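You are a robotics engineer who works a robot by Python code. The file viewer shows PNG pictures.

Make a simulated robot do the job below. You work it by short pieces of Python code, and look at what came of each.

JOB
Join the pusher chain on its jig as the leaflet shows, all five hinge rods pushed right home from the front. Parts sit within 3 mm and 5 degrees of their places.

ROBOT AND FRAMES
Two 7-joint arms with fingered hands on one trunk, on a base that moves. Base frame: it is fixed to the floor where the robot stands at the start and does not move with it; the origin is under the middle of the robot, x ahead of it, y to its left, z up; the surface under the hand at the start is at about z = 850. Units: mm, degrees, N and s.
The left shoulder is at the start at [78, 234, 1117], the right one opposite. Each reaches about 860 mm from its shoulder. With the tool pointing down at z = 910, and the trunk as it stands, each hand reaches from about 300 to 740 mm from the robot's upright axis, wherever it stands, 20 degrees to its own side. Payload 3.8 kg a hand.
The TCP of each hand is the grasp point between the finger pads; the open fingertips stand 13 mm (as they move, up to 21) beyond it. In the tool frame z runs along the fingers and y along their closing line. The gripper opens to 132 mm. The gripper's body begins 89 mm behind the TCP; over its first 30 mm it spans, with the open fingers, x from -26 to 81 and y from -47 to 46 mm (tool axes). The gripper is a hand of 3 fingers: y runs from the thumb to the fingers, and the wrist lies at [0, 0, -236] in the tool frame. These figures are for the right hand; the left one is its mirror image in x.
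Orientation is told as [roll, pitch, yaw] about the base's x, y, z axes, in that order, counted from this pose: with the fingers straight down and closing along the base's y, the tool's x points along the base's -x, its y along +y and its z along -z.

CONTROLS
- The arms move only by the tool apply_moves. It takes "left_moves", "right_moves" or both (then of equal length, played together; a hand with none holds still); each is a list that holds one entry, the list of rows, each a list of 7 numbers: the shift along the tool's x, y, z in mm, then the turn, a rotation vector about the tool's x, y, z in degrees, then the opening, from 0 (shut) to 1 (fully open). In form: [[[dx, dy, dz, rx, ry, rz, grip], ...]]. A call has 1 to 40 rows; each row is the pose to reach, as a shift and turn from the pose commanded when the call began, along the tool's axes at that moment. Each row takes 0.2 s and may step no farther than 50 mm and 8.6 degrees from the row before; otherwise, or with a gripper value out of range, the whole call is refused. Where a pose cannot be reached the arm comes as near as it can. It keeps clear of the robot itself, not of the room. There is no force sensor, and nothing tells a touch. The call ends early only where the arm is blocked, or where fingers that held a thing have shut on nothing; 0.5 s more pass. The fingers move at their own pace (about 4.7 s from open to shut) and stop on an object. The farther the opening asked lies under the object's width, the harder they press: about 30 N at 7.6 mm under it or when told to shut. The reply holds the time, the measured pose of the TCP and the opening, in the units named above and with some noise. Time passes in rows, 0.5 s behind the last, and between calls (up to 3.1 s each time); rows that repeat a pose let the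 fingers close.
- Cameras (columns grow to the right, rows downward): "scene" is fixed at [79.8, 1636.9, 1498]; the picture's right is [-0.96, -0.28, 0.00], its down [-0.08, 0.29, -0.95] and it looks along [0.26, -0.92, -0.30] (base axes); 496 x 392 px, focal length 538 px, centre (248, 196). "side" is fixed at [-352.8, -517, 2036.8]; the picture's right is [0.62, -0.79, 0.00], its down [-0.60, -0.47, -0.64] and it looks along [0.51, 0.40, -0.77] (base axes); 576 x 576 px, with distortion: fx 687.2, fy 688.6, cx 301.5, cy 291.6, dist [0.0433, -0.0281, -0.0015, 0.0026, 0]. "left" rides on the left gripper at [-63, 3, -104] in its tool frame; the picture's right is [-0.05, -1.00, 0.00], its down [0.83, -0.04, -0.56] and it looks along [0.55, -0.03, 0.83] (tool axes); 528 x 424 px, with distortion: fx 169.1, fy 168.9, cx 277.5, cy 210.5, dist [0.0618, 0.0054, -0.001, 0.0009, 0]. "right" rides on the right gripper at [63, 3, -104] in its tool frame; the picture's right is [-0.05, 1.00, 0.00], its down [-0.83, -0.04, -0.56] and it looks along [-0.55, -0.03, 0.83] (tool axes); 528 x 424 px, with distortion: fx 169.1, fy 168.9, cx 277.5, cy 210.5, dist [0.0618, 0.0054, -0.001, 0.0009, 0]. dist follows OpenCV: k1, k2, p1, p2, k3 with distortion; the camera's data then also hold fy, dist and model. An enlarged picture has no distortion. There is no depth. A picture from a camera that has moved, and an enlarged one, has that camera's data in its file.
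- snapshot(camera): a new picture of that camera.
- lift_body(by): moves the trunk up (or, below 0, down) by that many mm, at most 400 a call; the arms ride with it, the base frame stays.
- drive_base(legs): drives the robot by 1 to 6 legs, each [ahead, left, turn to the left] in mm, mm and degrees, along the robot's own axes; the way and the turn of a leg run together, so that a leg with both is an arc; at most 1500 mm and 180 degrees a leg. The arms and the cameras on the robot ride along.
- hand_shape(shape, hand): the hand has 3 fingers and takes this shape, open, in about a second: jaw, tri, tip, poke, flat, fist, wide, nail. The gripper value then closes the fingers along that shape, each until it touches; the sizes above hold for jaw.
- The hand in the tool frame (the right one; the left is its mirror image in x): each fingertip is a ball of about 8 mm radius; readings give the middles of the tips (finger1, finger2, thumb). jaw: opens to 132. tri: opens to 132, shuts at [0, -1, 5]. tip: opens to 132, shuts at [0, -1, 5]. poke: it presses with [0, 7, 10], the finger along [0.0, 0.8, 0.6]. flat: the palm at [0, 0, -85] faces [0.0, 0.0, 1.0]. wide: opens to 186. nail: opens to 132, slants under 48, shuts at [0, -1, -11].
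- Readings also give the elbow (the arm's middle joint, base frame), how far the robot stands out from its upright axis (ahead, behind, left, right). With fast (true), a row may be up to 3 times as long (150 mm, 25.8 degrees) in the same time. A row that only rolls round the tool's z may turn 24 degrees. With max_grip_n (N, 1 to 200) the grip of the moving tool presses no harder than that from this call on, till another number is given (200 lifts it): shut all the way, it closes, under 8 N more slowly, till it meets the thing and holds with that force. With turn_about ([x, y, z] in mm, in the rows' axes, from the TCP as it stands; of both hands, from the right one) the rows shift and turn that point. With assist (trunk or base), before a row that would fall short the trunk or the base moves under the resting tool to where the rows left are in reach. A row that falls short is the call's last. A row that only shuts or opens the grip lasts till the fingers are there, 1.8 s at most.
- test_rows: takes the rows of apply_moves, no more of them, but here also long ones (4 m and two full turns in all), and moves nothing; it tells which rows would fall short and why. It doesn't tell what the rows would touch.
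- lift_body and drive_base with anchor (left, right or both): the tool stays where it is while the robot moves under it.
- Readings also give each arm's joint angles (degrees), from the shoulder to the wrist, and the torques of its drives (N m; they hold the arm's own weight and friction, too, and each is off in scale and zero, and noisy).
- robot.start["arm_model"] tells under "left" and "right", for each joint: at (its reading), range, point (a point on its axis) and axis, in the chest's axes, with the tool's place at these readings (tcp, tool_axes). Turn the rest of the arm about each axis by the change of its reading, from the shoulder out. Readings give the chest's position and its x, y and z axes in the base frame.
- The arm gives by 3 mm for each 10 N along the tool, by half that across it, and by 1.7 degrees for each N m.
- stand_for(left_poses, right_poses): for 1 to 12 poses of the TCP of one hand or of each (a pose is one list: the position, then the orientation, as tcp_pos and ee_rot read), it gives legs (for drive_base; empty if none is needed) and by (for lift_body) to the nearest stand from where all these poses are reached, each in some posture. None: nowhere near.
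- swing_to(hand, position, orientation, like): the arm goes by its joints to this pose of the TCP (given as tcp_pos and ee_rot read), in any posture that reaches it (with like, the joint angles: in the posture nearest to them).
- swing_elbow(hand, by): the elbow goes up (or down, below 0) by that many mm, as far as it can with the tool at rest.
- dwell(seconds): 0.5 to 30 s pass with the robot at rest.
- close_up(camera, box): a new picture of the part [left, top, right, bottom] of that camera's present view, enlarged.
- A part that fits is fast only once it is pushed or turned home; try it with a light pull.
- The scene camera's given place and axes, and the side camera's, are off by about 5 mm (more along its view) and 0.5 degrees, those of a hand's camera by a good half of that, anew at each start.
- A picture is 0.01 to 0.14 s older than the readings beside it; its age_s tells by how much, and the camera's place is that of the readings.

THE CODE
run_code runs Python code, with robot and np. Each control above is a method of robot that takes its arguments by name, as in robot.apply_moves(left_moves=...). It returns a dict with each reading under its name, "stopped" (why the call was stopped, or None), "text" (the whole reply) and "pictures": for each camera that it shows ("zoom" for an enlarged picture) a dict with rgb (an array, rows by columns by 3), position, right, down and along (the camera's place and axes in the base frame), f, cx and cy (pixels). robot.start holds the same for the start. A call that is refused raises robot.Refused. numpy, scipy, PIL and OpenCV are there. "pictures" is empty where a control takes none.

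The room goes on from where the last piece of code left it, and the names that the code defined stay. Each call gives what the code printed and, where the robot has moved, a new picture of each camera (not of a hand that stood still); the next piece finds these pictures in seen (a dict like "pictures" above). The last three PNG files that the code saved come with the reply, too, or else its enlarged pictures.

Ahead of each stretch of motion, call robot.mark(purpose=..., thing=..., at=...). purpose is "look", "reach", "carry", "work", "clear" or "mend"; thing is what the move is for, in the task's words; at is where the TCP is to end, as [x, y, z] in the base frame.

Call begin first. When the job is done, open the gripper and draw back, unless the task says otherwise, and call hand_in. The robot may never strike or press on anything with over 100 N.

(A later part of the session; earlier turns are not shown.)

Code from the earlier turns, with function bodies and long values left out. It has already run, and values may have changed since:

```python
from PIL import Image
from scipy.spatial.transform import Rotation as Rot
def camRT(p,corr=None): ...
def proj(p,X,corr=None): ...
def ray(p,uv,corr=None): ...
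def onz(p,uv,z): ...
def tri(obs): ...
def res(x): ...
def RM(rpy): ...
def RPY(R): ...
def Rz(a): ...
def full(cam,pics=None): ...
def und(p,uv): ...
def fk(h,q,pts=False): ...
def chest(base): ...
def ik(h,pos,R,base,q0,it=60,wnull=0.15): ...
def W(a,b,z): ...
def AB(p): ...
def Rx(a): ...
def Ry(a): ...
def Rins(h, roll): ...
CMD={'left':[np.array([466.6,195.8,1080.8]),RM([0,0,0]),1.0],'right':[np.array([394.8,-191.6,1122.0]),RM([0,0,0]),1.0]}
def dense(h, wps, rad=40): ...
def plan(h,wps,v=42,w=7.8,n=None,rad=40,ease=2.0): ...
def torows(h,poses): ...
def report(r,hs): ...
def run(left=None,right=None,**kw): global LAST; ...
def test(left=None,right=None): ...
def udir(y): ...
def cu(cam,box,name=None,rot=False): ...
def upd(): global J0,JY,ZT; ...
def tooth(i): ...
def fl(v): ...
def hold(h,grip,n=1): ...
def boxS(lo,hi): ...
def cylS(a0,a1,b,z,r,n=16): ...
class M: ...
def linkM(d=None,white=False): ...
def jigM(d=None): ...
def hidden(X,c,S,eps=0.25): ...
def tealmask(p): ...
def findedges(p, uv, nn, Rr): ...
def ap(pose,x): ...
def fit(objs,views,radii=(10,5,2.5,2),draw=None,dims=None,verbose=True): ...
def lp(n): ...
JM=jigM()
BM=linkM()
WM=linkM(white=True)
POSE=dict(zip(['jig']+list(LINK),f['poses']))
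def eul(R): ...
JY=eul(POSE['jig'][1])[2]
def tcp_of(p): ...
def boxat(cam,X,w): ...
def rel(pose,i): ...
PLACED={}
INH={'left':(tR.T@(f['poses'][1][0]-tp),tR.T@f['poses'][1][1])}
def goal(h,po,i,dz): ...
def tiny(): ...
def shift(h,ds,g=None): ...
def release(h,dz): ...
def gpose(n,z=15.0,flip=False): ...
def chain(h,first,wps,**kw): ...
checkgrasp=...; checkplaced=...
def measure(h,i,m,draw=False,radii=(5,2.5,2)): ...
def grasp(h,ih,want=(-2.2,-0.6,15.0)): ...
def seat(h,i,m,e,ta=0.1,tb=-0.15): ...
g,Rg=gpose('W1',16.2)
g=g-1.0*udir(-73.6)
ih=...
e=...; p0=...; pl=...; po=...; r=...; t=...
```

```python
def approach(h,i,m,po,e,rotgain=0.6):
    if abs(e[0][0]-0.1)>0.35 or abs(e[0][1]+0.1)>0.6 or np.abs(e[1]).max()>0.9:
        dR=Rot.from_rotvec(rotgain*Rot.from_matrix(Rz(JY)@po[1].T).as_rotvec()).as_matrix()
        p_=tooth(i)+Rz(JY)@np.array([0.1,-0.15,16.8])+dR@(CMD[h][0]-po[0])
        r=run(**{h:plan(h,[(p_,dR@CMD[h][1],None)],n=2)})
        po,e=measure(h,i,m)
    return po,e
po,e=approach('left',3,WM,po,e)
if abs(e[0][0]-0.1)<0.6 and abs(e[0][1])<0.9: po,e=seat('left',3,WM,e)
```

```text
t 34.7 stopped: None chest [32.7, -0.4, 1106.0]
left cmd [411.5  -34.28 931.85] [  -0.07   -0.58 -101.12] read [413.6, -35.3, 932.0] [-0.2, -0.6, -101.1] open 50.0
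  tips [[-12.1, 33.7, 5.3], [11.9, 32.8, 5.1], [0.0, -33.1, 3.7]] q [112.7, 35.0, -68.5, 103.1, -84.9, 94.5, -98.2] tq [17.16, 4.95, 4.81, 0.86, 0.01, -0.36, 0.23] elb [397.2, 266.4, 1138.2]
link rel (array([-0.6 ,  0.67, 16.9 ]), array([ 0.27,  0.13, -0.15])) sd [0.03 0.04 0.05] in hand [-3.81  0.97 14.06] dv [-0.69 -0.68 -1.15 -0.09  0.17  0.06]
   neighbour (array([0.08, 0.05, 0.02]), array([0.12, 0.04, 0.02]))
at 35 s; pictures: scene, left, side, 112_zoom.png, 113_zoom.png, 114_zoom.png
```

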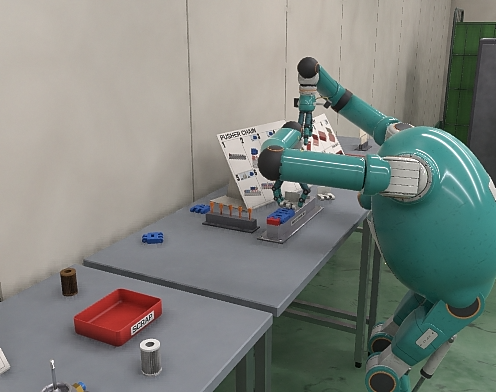

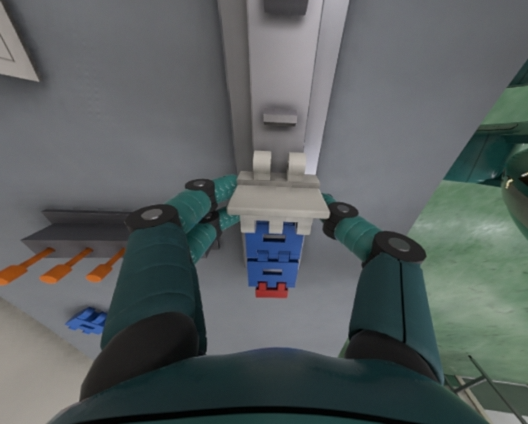

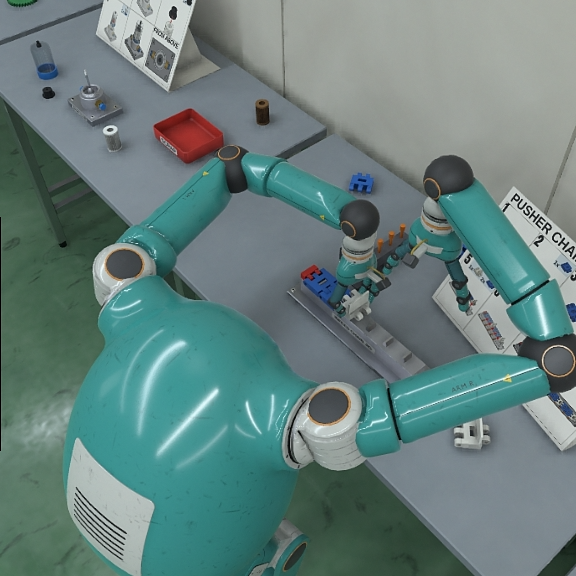

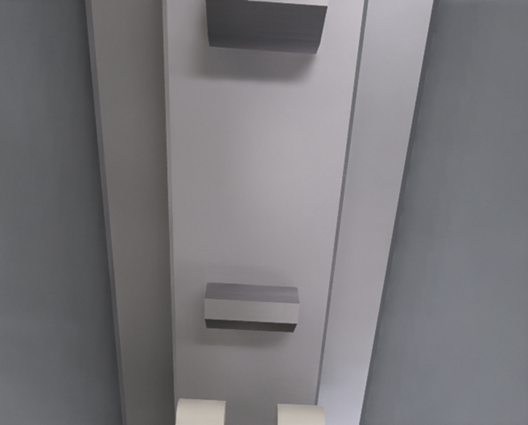

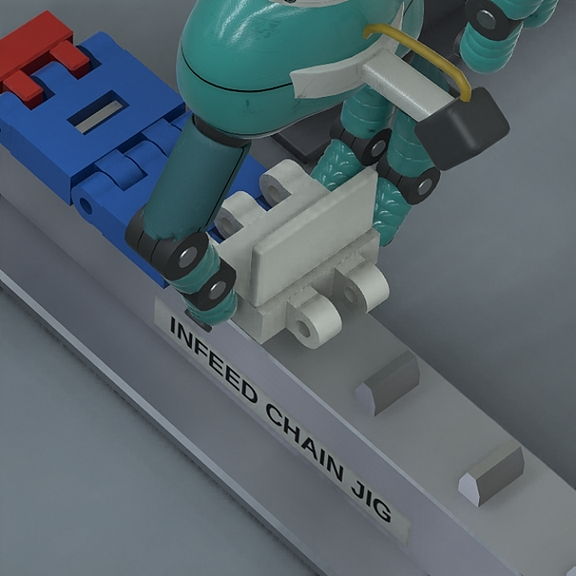

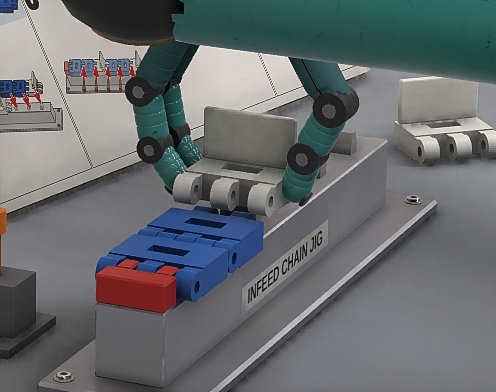

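```python
e2=(e[0]*[.5,.55,1],e[1])
po,e=seat('left',3,WM,e2,ta=0.05,tb=-0.05)
```

```text
t 35.6 stopped: None chest [32.6, -0.4, 1106.0]
left cmd [411.76 -34.76 926.95] [  -0.07   -0.58 -101.12] read [413.3, -35.1, 926.8] [-0.1, -0.6, -101.1] open 50.0
  tips [[-12.1, 33.7, 5.3], [11.9, 32.8, 5.1], [0.0, -33.1, 3.7]] q [112.3, 35.0, -68.9, 103.2, -85.4, 94.1, -98.2] tq [16.93, 4.68, 5.21, 0.92, 0.02, -0.28, 0.17] elb [399.6, 267.5, 1137.4]
link rel (array([-0.47,  0.58, 12.12]), array([ 0.38,  0.08, -0.19])) sd [0.03 0.04 0.05] in hand [-3.5   0.82 13.94] dv [-0.31 -0.36 -1.01 -0.09  0.06  0.08]
   neighbour (array([0.11, 0.05, 0.01]), array([ 0.14, -0.01,  0.03]))
t 36.6 stopped: None chest [32.5, -0.4, 1106.1]
left cmd [412.03 -35.26 914.52] [  -0.07   -0.58 -101.12] read [413.6, -35.8, 915.7] [-0.1, -0.6, -101.1] open 50.0
  tips [[-12.1, 33.7, 5.3], [11.9, 32.8, 5.1], [0.0, -33.1, 3.7]] q [111.2, 34.6, -69.7, 103.4, -86.8, 93.2, -98.2] tq [15.56, 5.33, 3.79, 1.11, 0.05, -0.44, 0.24] elb [400.5, 266.6, 1128.3]
link rel (array([-0.12,  0.18,  0.04]), array([ 0.24, -0.12, -0.2 ])) sd [0.04 0.04 0.05] in hand [-3.27  0.8  13.5 ] dv [-0.17 -0.22 -1.18 -0.19  0.01  0.03]
   neighbour (array([ 0.07, -0.04,  0.01]), array([0.23, 0.04, 0.01]))
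at 37 s; pictures: scene, left, side, a.png
```

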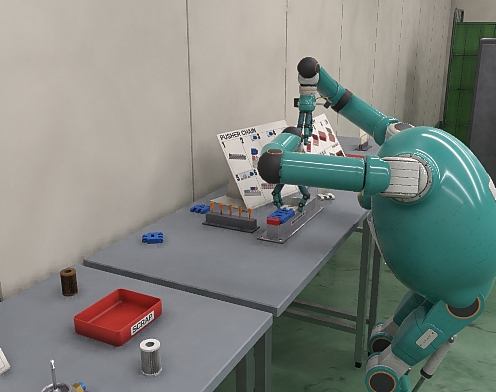

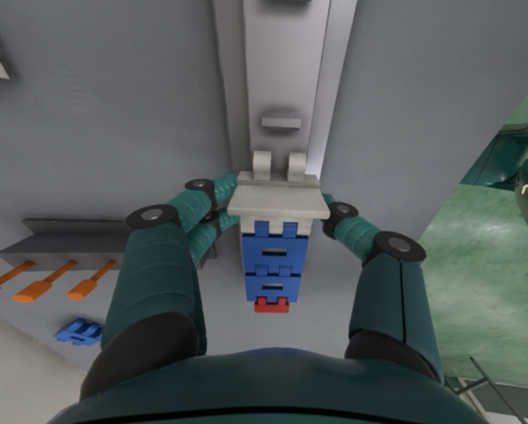

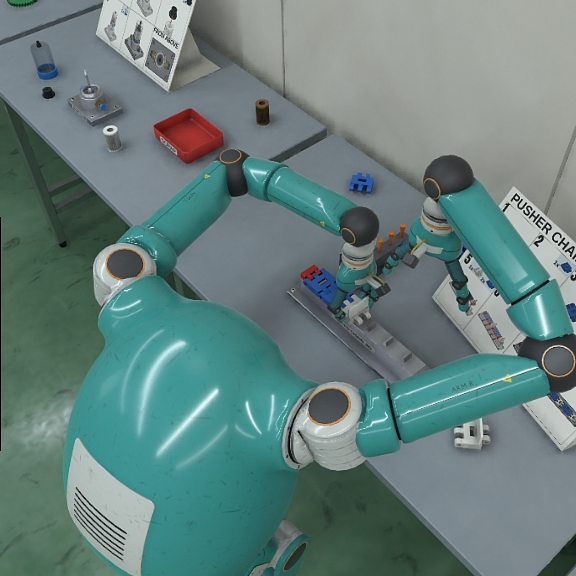

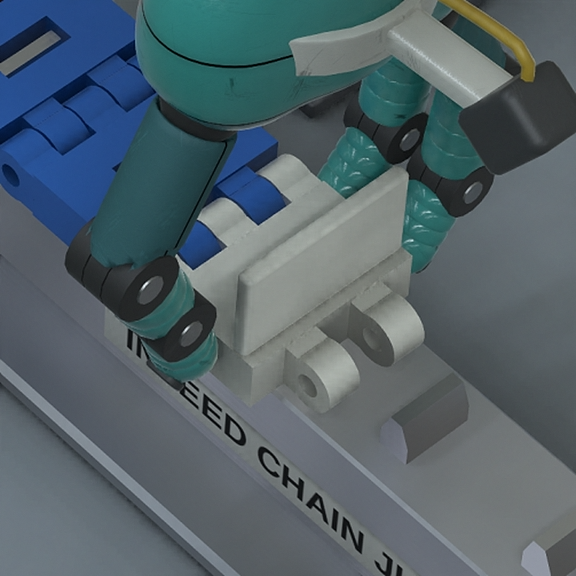

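```python
r=run(left=shift('left',[(0,0,0)],g=70/132))
g,Rg=gpose('B3',16.8)
robot.mark(purpose='reach',thing='third blue link',at=fl(g))
p0=CMD['left'][0]
pl=plan('left',[(p0+[0,0,75],None,76/132),((505,25,1000),RM([0,0,-70]),None)],rad=25,v=36)
r=run(left=pl)
checkplaced(3,WM,draw=False)
r=robot.drive_base(legs=[[54,31,-25]],anchor='left')
print(r['text'])
def resync(r,hs=('left','right')):
    for h in hs: CMD[h]=[np.array(r[h+'_tcp_pos'],float),RM(r[h+'_ee_rot']),CMD[h][2]]
resync(r); tiny()
```

```text
t 37.8 stopped: None chest [32.6, -0.4, 1106.0]
left cmd [412.03 -35.26 914.52] [  -0.07   -0.58 -101.12] read [414.0, -34.7, 914.4] [-0.2, -0.6, -101.1] open 68.9
  tips [[-12.4, 42.3, 5.2], [11.7, 42.9, 4.7], [0.0, -44.5, 4.1]] q [111.1, 34.7, -69.7, 103.4, -86.8, 93.2, -98.2] tq [16.57, 4.86, 5.08, 0.64, 0.02, -0.24, 0.19] elb [400.5, 263.5, 1131.9]
t 39.9 stopped: None chest [31.9, 0.5, 1105.2]
left cmd [ 505.   25. 1000.] [  0.   0. -70.] read [506.6, 24.4, 1001.4] [-0.3, -0.1, -69.9] open 74.7
  tips [[-12.0, 46.4, 4.4], [12.2, 45.6, 5.0], [-0.4, -47.2, 4.6]] q [118.1, 41.9, -67.2, 86.6, -80.2, 100.3, -87.7] tq [18.19, 4.92, 4.08, 0.04, 0.04, -0.26, 0.17] elb [389.8, 292.3, 1178.0]
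fit: [('si', 0, 120, 133, 0.2), ('si', 1, 182, 186, 0.17), ('si', 2, 158, 158, 0.13), ('si', 3, 167, 173, 0.13), ('sc', 0, 75, 82, 0.16), ('sc', 1, 112, 124, 0.14), ('sc', 2, 168, 178, 0.1), ('sc', 3, 161, 170, 0.11)]
placed 3 (array([-0.27,  0.29,  0.  ]), array([ 0.27, -0.04, -0.1 ])) [0.05 0.05 0.06 0.13 0.12 0.08]
time: 44.0
left_tcp_pos: [506.8, 22.6, 999.2]
left_ee_rot: [0.1, -0.2, -70.3]
left_opening: 74.7
left_shape: jaw
left_fingertips: [[-12.0, 46.4, 4.4], [12.2, 45.6, 5.0], [-0.4, -47.2, 4.6]]
left_joint angles: [109.9, 77.6, -61.6, 123.1, -71.0, 97.2, -62.1]
left_joint torques: [12.65, 4.32, 3.77, -1.02, 0.09, -0.14, 0.19]
left_elbow: [523.9, 316.2, 1187.5]
right_tcp_pos: [337.1, -324.2, 1122.5]
right_ee_rot: [0.0, 0.1, -25.1]
right_opening: 131.8
right_shape: jaw
right_fingertips: [[11.3, 73.8, 5.3], [-11.4, 73.7, 5.0], [-0.3, -75.0, 3.7]]
right_joint angles: [118.1, 72.1, -48.8, 111.0, 119.3, -115.2, -14.1]
right_joint torques: [12.82, 0.91, 5.09, -1.24, -0.18, -0.18, 0.06]
right_elbow: [151.1, -508.9, 1215.4]
trunk travel left (down, up): [-405.0, 77.0]
robot x, y, heading: [55.1, 20.9, -25.0]
stands out: [474.0, 280.0, 531.0, 513.0]
chest position: [88.1, 4.6, 1106.5]
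chest axes: [[0.833, -0.3894, -0.3931], [0.4237, 0.9058, 0.0004], [0.3559, -0.1669, 0.9195]]
at 44 s; pictures: scene, right, left, side, z.png
```

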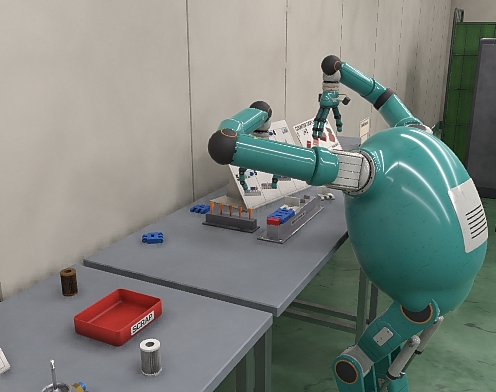

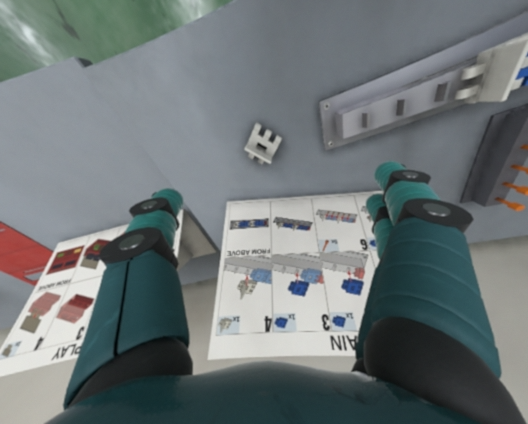

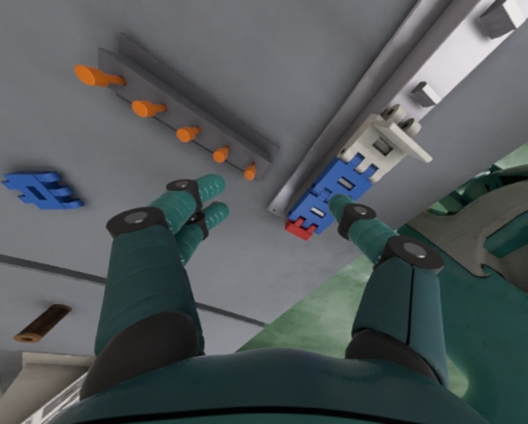

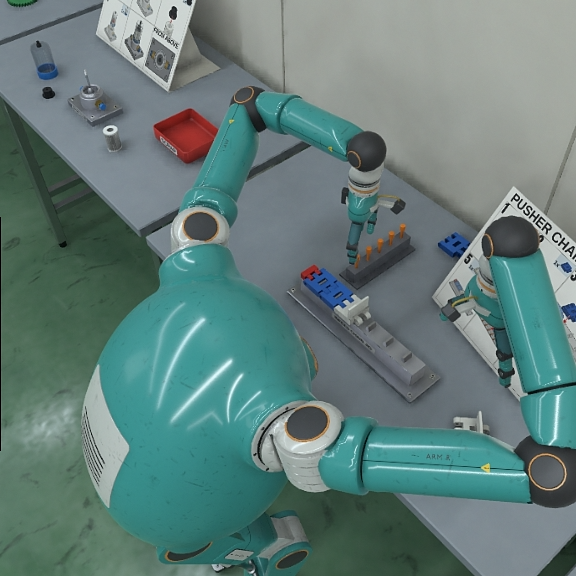

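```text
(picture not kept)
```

```python
def world_objs(): return [dict(m=JM,pose=POSE['jig'])]+[dict(m=v[0],pose=v[1]) for k,v in PLACED.items()]
def truetcp(a,corr):
    Rc,tc=camRT(a,corr); R1,t1=camRT(a); tp,tR=tcp_of(a); return tc+Rc@R1.T@(tp-t1),Rc@R1.T@tR
a=cu('left',[270,100,450,245]); b=cu('left',[370,0,528,127]); c=cu('left',[0,150,100,230])
f=fit(world_objs()+[dict(m=BM,pose=POSE['B3'])],[([a,b,c],[5,5,5,.5,.5,.5])],radii=(20,10,5,2.5,2),draw=[(a,'a')])
tp,tR=truetcp(a,f['corr'][0]); print(tp,RPY(tR),tcp_of(a)[0],f['dv'])
a=cu('right',[220,105,310,178]); b=cu('right',[330,40,490,168])
f=fit(world_objs()+[dict(m=WM,pose=POSE['W2'])],[([a,b],[5,5,5,.5,.5,.5])],radii=(20,10,5,2.5,2))
tp,tR=truetcp(a,f['corr'][0]); print(tp,RPY(tR),tcp_of(a)[0],f['dv'])
_=cu('right',[205,190,385,345],'b',True)
```

```text
fit: [('le', 0, 82, 90, 0.33), ('le', 1, 153, 158, 0.18), ('le', 2, 157, 168, 0.18), ('le', 3, 178, 202, 0.27), ('le', 0, 81, 94, 0.28), ('le', 3, 63, 76, 0.47), ('le', 4, 237, 245, 0.14)]
[ 505.16   21.8  1000.67] [ -0.02  -0.18 -70.33] [ 506.26   22.86 1001.4 ] [[ 1.11 -1.07  0.29 -0.1   0.14 -0.02]]
fit: [('ri', 4, 236, 253, 0.26), ('ri', 0, 135, 138, 0.17), ('ri', 3, 92, 103, 0.22)]
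[ 335.1  -323.97 1121.39] [  0.18  -0.07 -25.09] [ 337.06 -323.79 1121.75] [[-1.31 -1.4  -0.6   0.08  0.11  0.03]]
at 44 s; pictures: a.png, b.png
```

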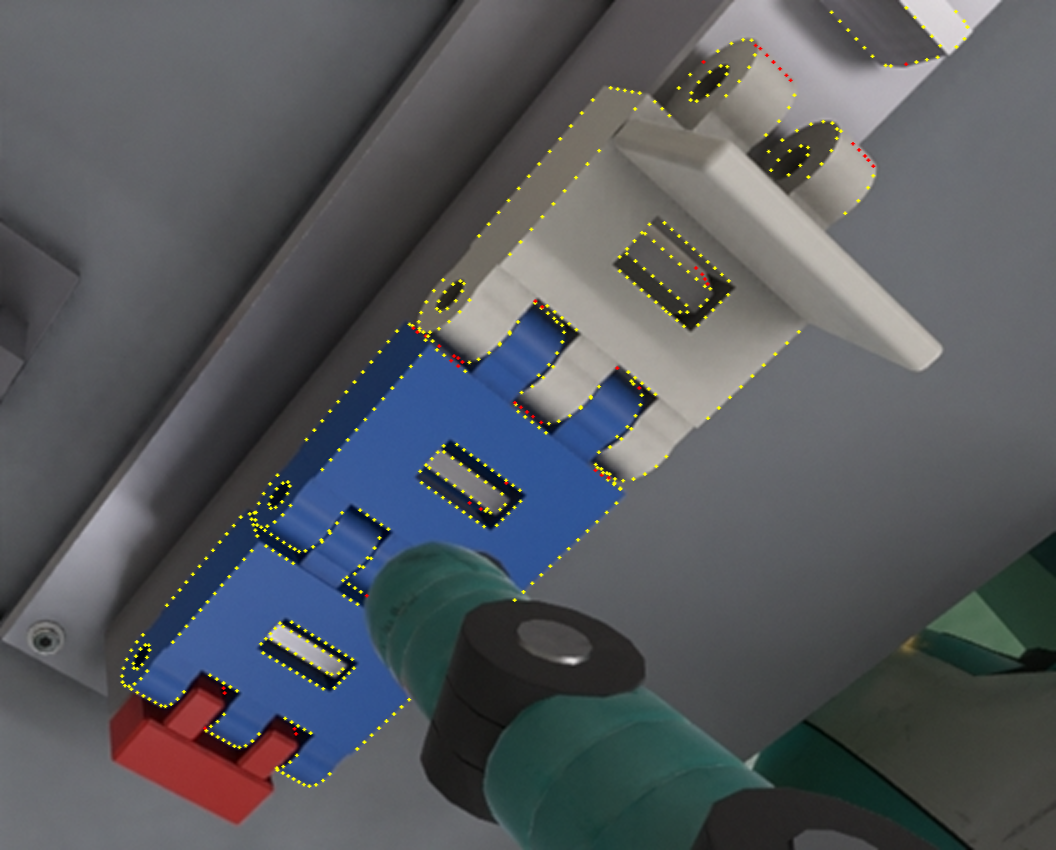

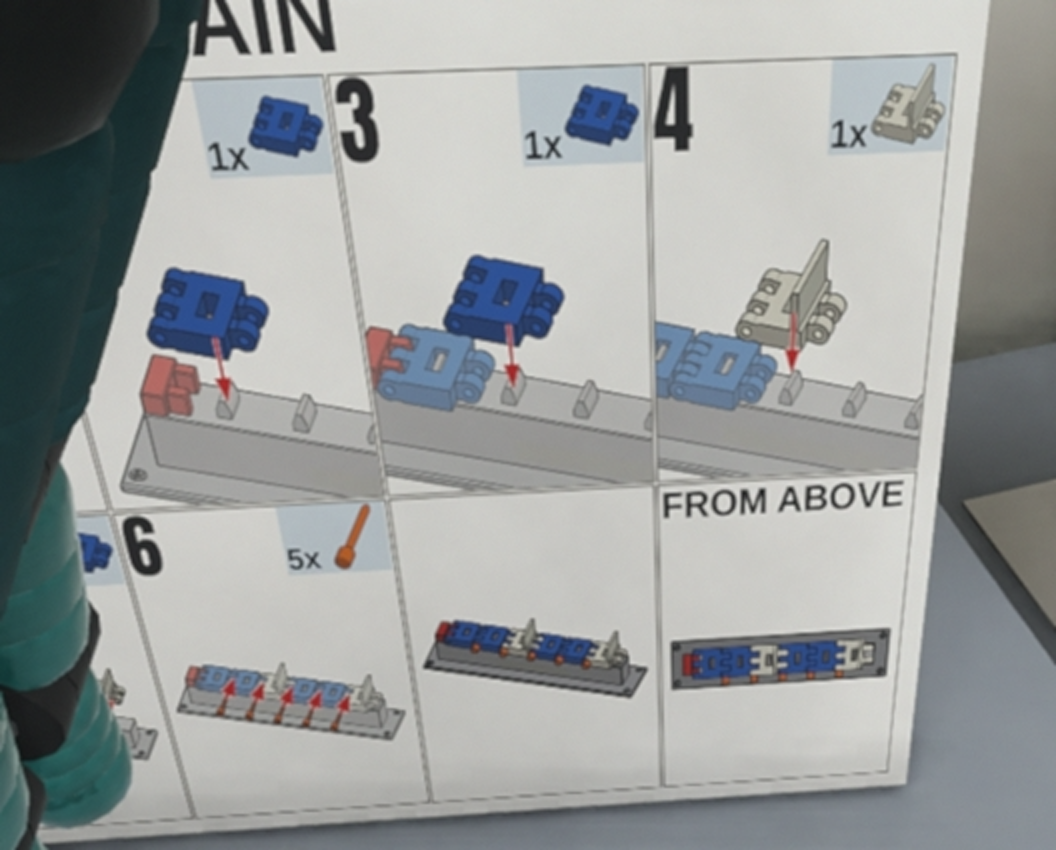

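```python
CMD['left'][0]=np.array([504.6,22.0,1000.5]); CMD['right'][0]=np.array([335.8,-324.0,1121.7])
g,Rg=gpose('B3',17.0)
pl=plan('left',[(g+[0,0,85],Rg,76/132),(g,None,None)],rad=40)
t=test(left=pl)
if 'every row' in t['text']:
    r=run(left=pl)
    ih=checkgrasp('left','B3',draw=False)
    if np.linalg.norm(ih-[-2.2,-.6,15])<6:
        r=grasp('left',ih)
        if 48<r['left_opening']<58:
            Rt=RM([0,0,JY-90]); tg=tooth(4)+[0,0,20]-Rt@INH['left'][0]+Rz(JY)@np.array([-0.8,0,0.3])
            robot.mark(purpose='carry',thing='third blue link',at=fl(tg-[0,0,20]))
            p0=CMD['left'][0]
            pl=plan('left',[(p0+[-20,-15,110],None,None),(tg+[0,0,52],Rt,None),(tg,None,None)],v=40,rad=30)
            t=test(left=pl)
            if 'every row' in t['text']:
                r=run(left=pl)
                po,e=measure('left',4,BM,draw=1,radii=(14,7,3,2))
```

```text
17 rows: every row is in reach
left fingertips at the last pose, as now bent (base frame): [[792.0, 259.0, 862.0], [770.0, 249.0, 862.0], [820.0, 170.0, 863.0]]
t 47.8 stopped: None chest [88.2, 5.1, 1106.0]
left cmd [798.17 211.49 867.95] [ 0.    0.   24.78] read [800.8, 214.0, 866.7] [0.0, 0.2, 24.8] open 74.7
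  tips [[-12.0, 46.4, 4.4], [12.2, 45.6, 5.0], [-0.4, -47.2, 4.6]] q [93.1, 75.9, -71.2, 57.9, -83.5, 85.6, -36.7] tq [14.9, 9.4, 3.96, 0.54, 0.01, -0.32, 0.26] elb [525.8, 328.0, 1121.6]
fit: [('le', 0, 239, 260, 0.17)]
link in hand [-2.02  1.03 16.34] tcp-cmd [ 0.86 -0.68 -0.66] rpy [-0.16  0.06 24.82]
t 48.8 stopped: None chest [87.4, 4.7, 1106.3]
left cmd [797.33 212.89 866.61] [ 0.    0.   24.78] read [799.9, 214.5, 865.5] [-0.1, 0.2, 24.8] open 51.0
  tips [[-12.5, 34.1, 5.0], [11.8, 34.0, 4.4], [0.1, -33.0, 2.8]] q [92.9, 76.1, -71.2, 58.2, -83.5, 85.4, -36.7] tq [15.13, 8.65, 3.56, 0.2, 0.02, -0.22, 0.18] elb [523.4, 330.7, 1122.0]
23 rows: every row is in reach
left fingertips at the last pose, as now bent (base frame): [[436.0, -103.0, 931.0], [440.0, -80.0, 931.0], [372.0, -79.0, 933.0]]
t 53.9 stopped: None chest [88.0, 4.1, 1107.9]
left cmd [402.77 -86.07 936.19] [   0.      0.   -100.94] read [403.6, -86.3, 936.1] [-0.3, -0.1, -101.0] open 50.5
  tips [[-11.7, 33.3, 4.7], [11.9, 32.9, 4.6], [-0.5, -33.3, 4.0]] q [110.2, 50.6, -66.7, 125.2, -80.7, 93.1, -66.4] tq [14.69, 5.48, 4.08, -0.02, -0.02, -0.3, 0.15] elb [551.6, 175.2, 1149.9]
fit: [('si', 0, 106, 117, 0.49), ('si', 1, 192, 196, 0.17), ('si', 2, 42, 42, 0.11), ('si', 3, 137, 143, 0.11), ('si', 4, 98, 101, 0.13), ('sc', 0, 31, 38, 0.28), ('sc', 1, 97, 100, 0.14), ('sc', 2, 165, 178, 0.08), ('sc', 3, 154, 171, 0.11), ('sc', 4, 114, 125, 0.12), ('le', 0, 44, 50, 0.26), ('le', 1, 219, 240, 0.18), ('le', 2, 69, 72, 0.25), ('le', 3, 127, 139, 0.28), ('le', 4, 35, 39, 0.23), ('le', 0, 67, 72, 0.19), ('le', 1, 24, 29, 0.49)]
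link rel (array([ 0.54, -0.29, 21.08]), array([-0.37,  0.44, -0.08])) sd [0.04 0.03 0.04] in hand [-2.2   1.16 14.08] dv [-0.72  0.12 -0.94 -0.12  0.05 -0.06]
   neighbour (array([-0.32,  0.39,  0.03]), array([ 0.32, -0.05, -0.17]))
at 54 s; pictures: scene, left, side, a.png
```

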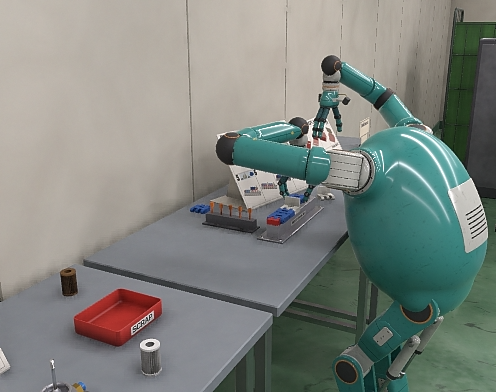

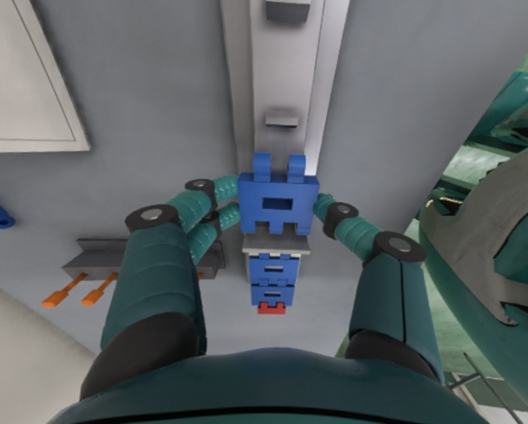

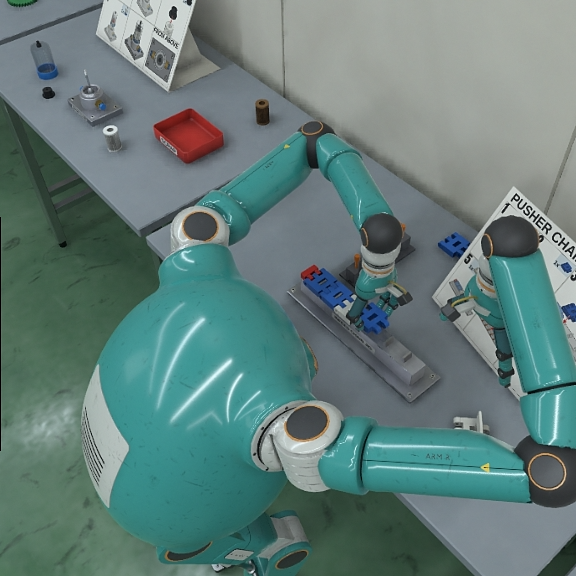

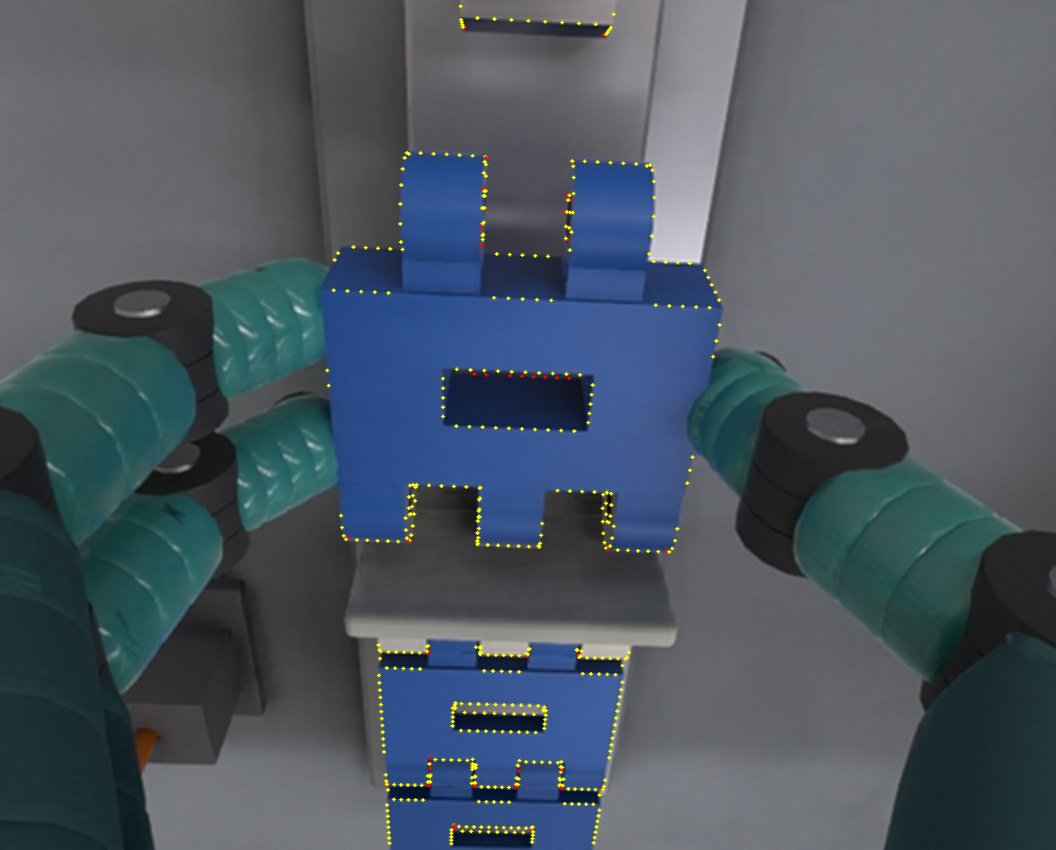

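```python
po,e=seat('left',4,BM,(e[0]*[.75,.8,1],e[1]),ta=-0.2,tb=0.15)
```

```text
t 54.7 stopped: None chest [88.0, 4.3, 1107.8]
left cmd [402.25 -85.58 927.11] [   0.      0.   -100.94] read [404.3, -83.6, 927.1] [-0.3, -0.1, -101.0] open 50.5
  tips [[-11.7, 33.3, 4.7], [11.9, 32.9, 4.6], [-0.5, -33.3, 4.0]] q [109.2, 50.6, -67.3, 125.8, -81.9, 92.6, -66.3] tq [15.56, 4.53, 4.19, -0.24, -0.03, -0.2, 0.22] elb [549.1, 176.7, 1144.5]
link rel (array([ 0.13,  1.59, 11.63]), array([-0.18,  0.45, -0.06])) sd [0.04 0.04 0.05] in hand [-0.94  1.41 14.57] dv [-1.    1.12  0.18 -0.01  0.01 -0.03]
   neighbour (array([-0.33,  0.38,  0.04]), array([ 0.18,  0.01, -0.15]))
t 55.8 stopped: None chest [88.2, 4.3, 1107.9]
left cmd [401.83 -86.52 915.18] [   0.      0.   -100.94] read [404.2, -85.3, 915.5] [-0.2, -0.1, -101.0] open 50.4
  tips [[-12.2, 34.1, 5.4], [11.9, 32.9, 4.6], [-0.5, -33.3, 4.0]] q [108.1, 50.0, -68.2, 126.1, -83.8, 91.9, -65.8] tq [14.12, 3.24, 3.65, 1.26, 0.54, -0.49, 0.21] elb [552.5, 177.7, 1140.7]
link rel (array([-0.37,  0.05,  0.32]), array([-0.34,  0.2 , -0.04])) sd [0.04 0.04 0.06] in hand [-1.2   1.03 13.81] dv [-0.4   1.11 -0.58 -0.1  -0.02  0.03]
   neighbour (array([-0.29,  0.36,  0.  ]), array([ 0.28, -0.03, -0.1 ]))
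at 56 s; pictures: scene, left, side, a.png
```

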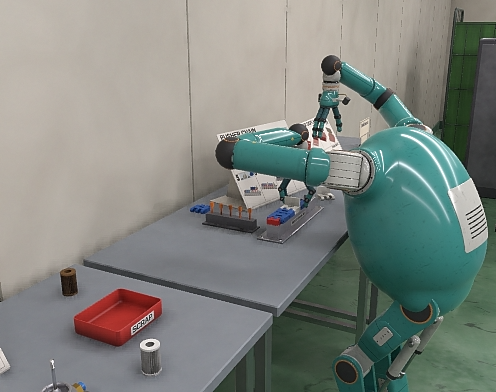

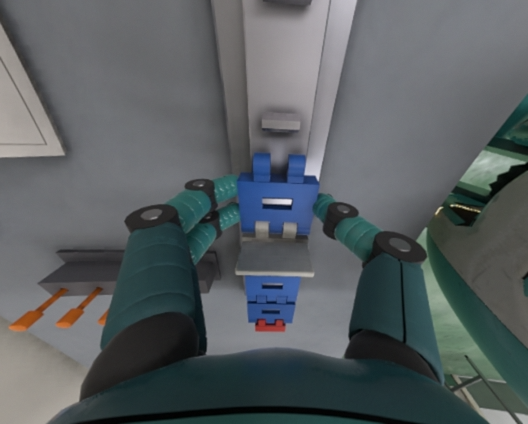

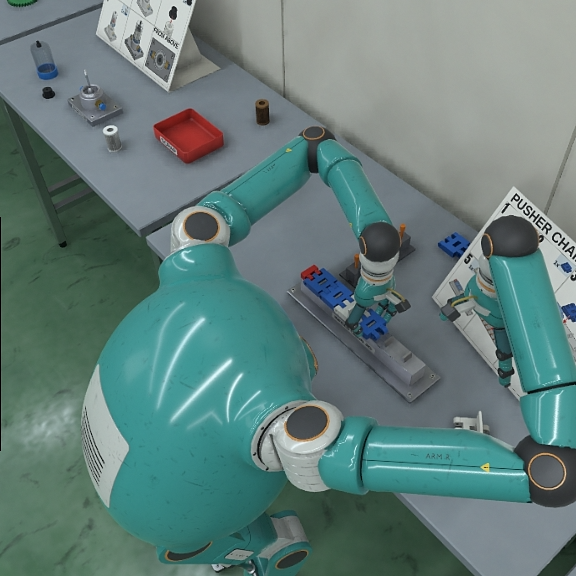

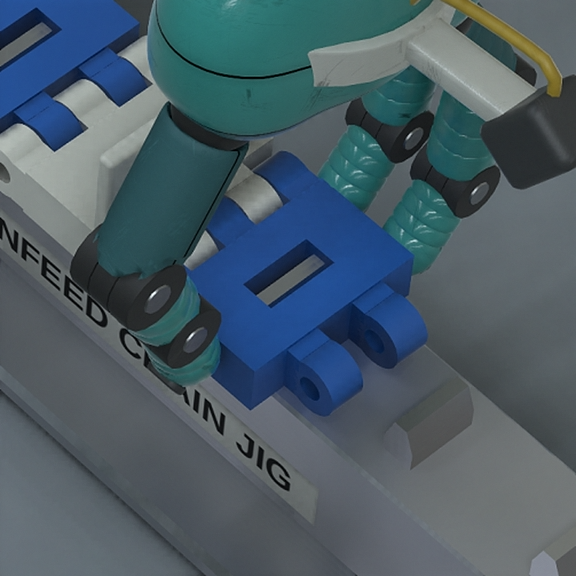

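```python
r=run(left=release('left',0.5))
g,Rg=gpose('B4',17.0); gw,Rw=gpose('W2',18.0); gw=gw-1.0*udir(-57.6)
robot.mark(purpose='reach',thing='fourth blue link (left hand) and second white pusher link (right hand)',at=fl(g))
p0=CMD['left'][0]
pl=plan('left',[(p0+[0,0,68],None,76/132),((590,-48,982),None,None),((755,-48,975),Rg,None),(g+[0,0,40],None,None),(g,None,None)],rad=30,v=36)
pr=plan('right',[(gw+[0,0,70],Rw,78/132),(gw,None,None)],n=len(pl))
t=test(left=pl,right=pr)
if 'every row' in t['text']:
    r=run(left=pl,right=pr)
    ih=checkgrasp('left','B4',draw=False)
    ihr=checkgrasp('right','W2',draw=True)
    checkplaced(4,BM,draw=False)
```

```text
t 57.0 stopped: None chest [88.0, 4.3, 1107.8]
left cmd [401.83 -86.52 914.68] [   0.      0.   -100.94] read [403.9, -84.8, 915.1] [-0.3, -0.1, -101.0] open 66.6
  tips [[-11.7, 41.9, 4.4], [11.8, 42.2, 5.0], [0.1, -42.1, 4.0]] q [108.0, 50.1, -68.2, 126.1, -83.8, 91.9, -65.9] tq [14.85, 5.03, 4.26, 0.05, 0.02, -0.27, 0.22] elb [554.8, 174.0, 1134.2]
17 rows: every row is in reach
left fingertips at the last pose, as now bent (base frame): [[793.0, -110.0, 862.0], [799.0, -87.0, 862.0], [714.0, -79.0, 863.0]]
right fingertips at the last pose, as now bent (base frame): [[399.0, -310.0, 864.0], [412.0, -331.0, 864.0], [280.0, -400.0, 865.0]]
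t 60.9 stopped: None chest [87.9, 4.3, 1108.0]
left cmd [753.33 -89.77 867.95] [   0.      0.   -103.25] read [755.5, -87.4, 868.3] [0.1, 0.0, -103.2] open 74.1
  tips [[-12.1, 45.4, 4.9], [12.1, 46.3, 5.3], [0.3, -46.2, 3.7]] q [105.2, 39.7, -69.6, 42.8, -93.1, 90.2, -142.5] tq [20.52, 5.99, 2.36, 1.36, 0.03, -0.29, 0.18] elb [545.3, 124.2, 1103.1]
right cmd [ 341.84 -360.95  868.95] [  0.     0.   -57.57] read [344.1, -359.9, 870.1] [0.0, -0.1, -57.8] open 78.0
  tips [[12.0, 47.2, 5.4], [-12.5, 46.9, 4.7], [0.3, -48.1, 4.0]] q [94.7, 78.6, -69.7, 124.7, 91.8, -83.9, 11.0] tq [11.93, 3.07, 5.93, 0.61, -0.16, -0.1, 0.03] elb [108.6, -541.3, 1133.6]
fit: [('le', 0, 238, 255, 0.15)]
link in hand [-3.09 -0.87 17.52] tcp-cmd [0.97 0.35 0.52] rpy [  -0.02    0.12 -103.18]
fit: [('ri', 0, 165, 177, 0.16)]
link in hand [-2.57 -1.   18.26] tcp-cmd [ 1.35 -0.25  0.26] rpy [ -0.     0.01 -57.7 ]
fit: [('si', 0, 122, 136, 0.43), ('si', 1, 228, 235, 0.13), ('si', 2, 42, 42, 0.11), ('si', 3, 136, 143, 0.11), ('si', 4, 132, 133, 0.17), ('sc', 0, 63, 67, 0.1), ('sc', 1, 70, 72, 0.11), ('sc', 2, 164, 178, 0.1), ('sc', 3, 158, 170, 0.11), ('sc', 4, 112, 127, 0.11)]
placed 4 (array([-0.38,  0.27,  0.02]), array([-0.26,  0.05, -0.09])) [0.06 0.06 0.09 0.13 0.13 0.08]
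at 61 s; pictures: scene, right, left, side, a.png
```

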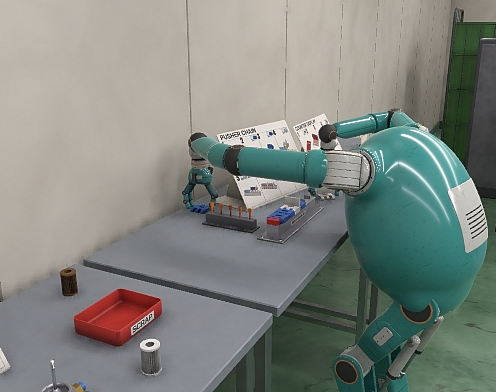

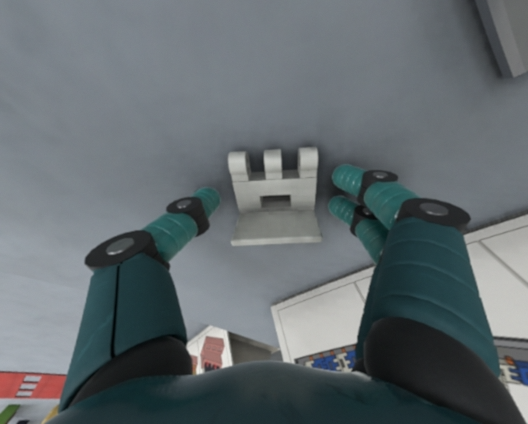

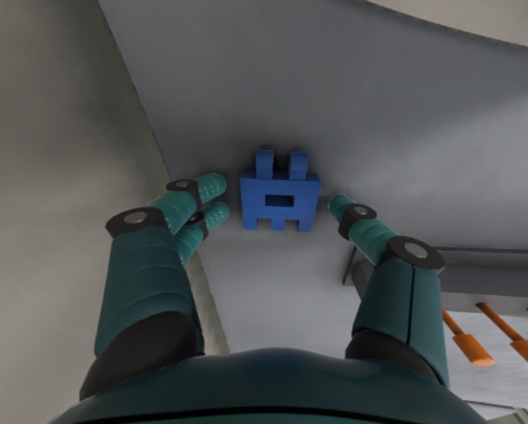

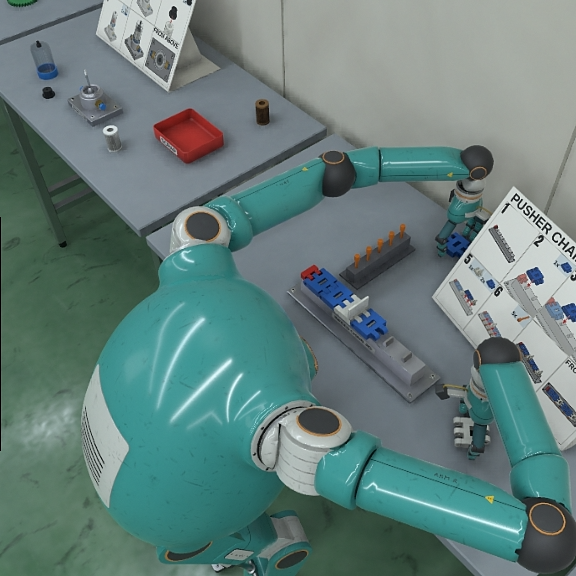

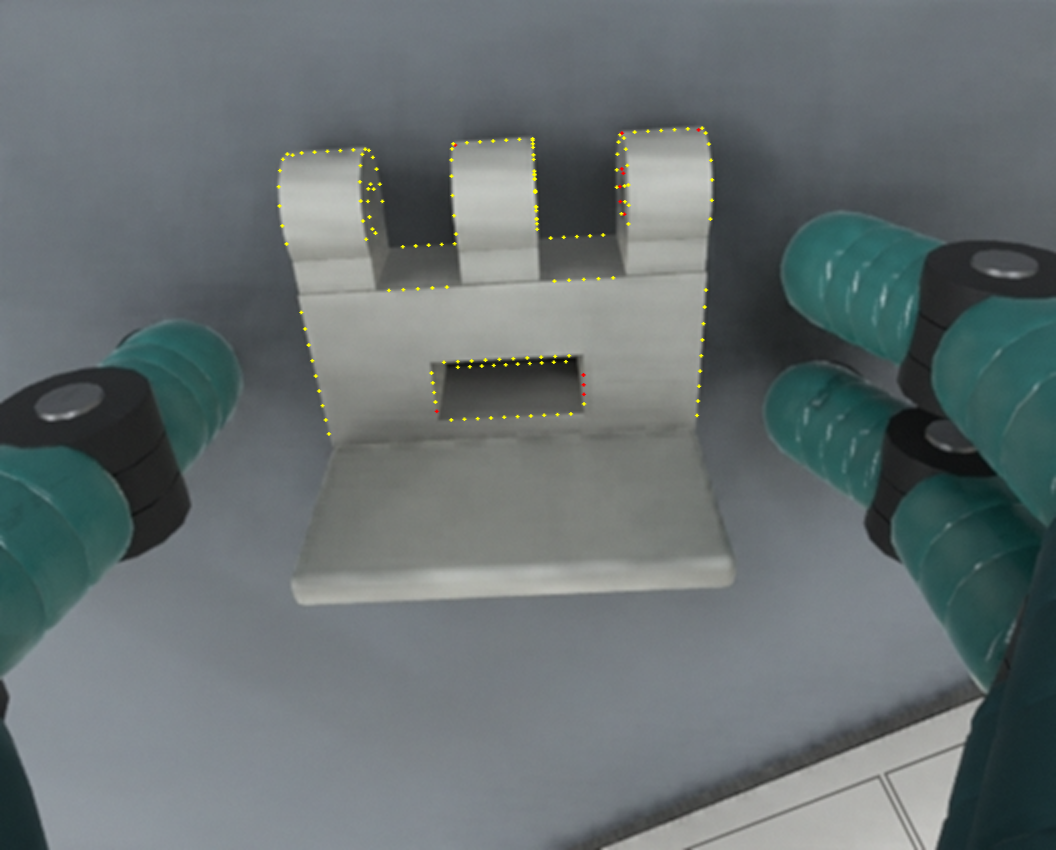

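```python
wl,wr=np.array([-2.2,-.6,15.]),np.array([-3.2,-.6,15.5])
r=run(left=[(CMD['left'][0]+CMD['left'][1]@(ih-wl),CMD['left'][1],46/132)]*3,right=[(CMD['right'][0]+CMD['right'][1]@(ihr-wr),CMD['right'][1],46/132)]*3,max_grip_n=20)
INH['left']=(wl,INH['left'][1]);INH['right']=(wr,INH['right'][1])
if 48<r['left_opening']<58:
    Rt=RM([0,0,JY-90]); tg=tooth(5)+[0,0,19]-Rt@INH['left'][0]+Rz(JY)@np.array([-1.5,-0.5,0])
    robot.mark(purpose='carry',thing='fourth blue link',at=fl(tg-[0,0,19]))
    p0=CMD['left'][0]
    pl=plan('left',[(p0+[0,0,40],None,None),((750,-50,968),None,None),((590,-50,975),None,None),(tg+[0,0,32],Rt,None),(tg,None,None)],v=36,rad=28)
    t=test(left=pl)
    if 'every row' in t['text']:
        r=run(left=pl)
        po,e=measure('left',5,BM,draw=1,radii=(14,7,3,2))
```

```text
t 61.9 stopped: None chest [88.0, 4.2, 1108.0]
left cmd [752.87 -90.58 865.43] [   0.      0.   -103.25] read [755.5, -88.8, 865.0] [0.1, 0.0, -103.2] open 50.4
  tips [[-12.4, 34.0, 5.4], [12.3, 32.8, 5.4], [-0.9, -33.2, 4.0]] q [105.0, 39.4, -69.6, 42.7, -93.2, 90.0, -142.4] tq [20.54, 7.12, 2.5, 1.26, 0.11, -0.18, 0.23] elb [542.9, 122.3, 1101.1]
right cmd [ 341.17 -360.63  866.18] [  0.     0.   -57.57] read [342.2, -359.8, 865.6] [-0.1, 0.0, -57.8] open 50.1
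  tips [[11.9, 32.6, 5.3], [-12.0, 33.1, 5.5], [0.0, -33.0, 3.9]] q [94.4, 78.5, -69.8, 125.0, 91.3, -83.6, 11.3] tq [12.4, 3.39, 6.07, 0.23, -0.2, -0.11, 0.03] elb [106.4, -544.6, 1133.4]
16 rows: every row is in reach
left fingertips at the last pose, as now bent (base frame): [[425.0, -152.0, 930.0], [429.0, -129.0, 930.0], [362.0, -128.0, 931.0]]
t 65.5 stopped: None chest [88.7, 5.2, 1107.1]
left cmd [ 392.5  -135.52  934.89] [   0.      0.   -100.94] read [393.6, -134.2, 935.1] [0.0, -0.4, -101.0] open 50.2
  tips [[-11.6, 32.9, 5.6], [12.3, 32.8, 5.4], [-0.9, -33.2, 4.0]] q [111.8, 41.7, -67.7, 117.4, -82.8, 93.8, -65.3] tq [15.57, 4.61, 4.64, 0.23, -0.09, -0.38, 0.15] elb [547.5, 125.1, 1146.3]
fit: [('si', 0, 38, 43, 0.43), ('si', 1, 177, 178, 0.16), ('si', 3, 28, 33, 0.13), ('si', 4, 94, 94, 0.15), ('si', 5, 85, 105, 0.19), ('sc', 0, 14, 15, 0.22), ('sc', 1, 172, 176, 0.12), ('sc', 2, 168, 178, 0.11), ('sc', 3, 158, 171, 0.11), ('sc', 4, 111, 126, 0.12), ('sc', 5, 68, 72, 0.15), ('le', 0, 50, 55, 0.31), ('le', 1, 204, 236, 0.23), ('le', 3, 10, 19, 0.32), ('le', 4, 43, 46, 0.14), ('le', 5, 99, 122, 0.25), ('le', 0, 43, 45, 0.28), ('le', 1, 23, 28, 0.49)]
link rel (array([-0.91,  0.82, 19.  ]), array([-1.05,  0.29, -0.08])) sd [0.04 0.03 0.04] in hand [-0.38 -0.49 14.73] dv [0.42 1.5  0.3  0.01 0.2  0.14]
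   neighbour (array([-0.32,  0.3 , -0.03]), array([-0.16,  0.01, -0.16]))
at 66 s; pictures: scene, right, left, side, a.png
```

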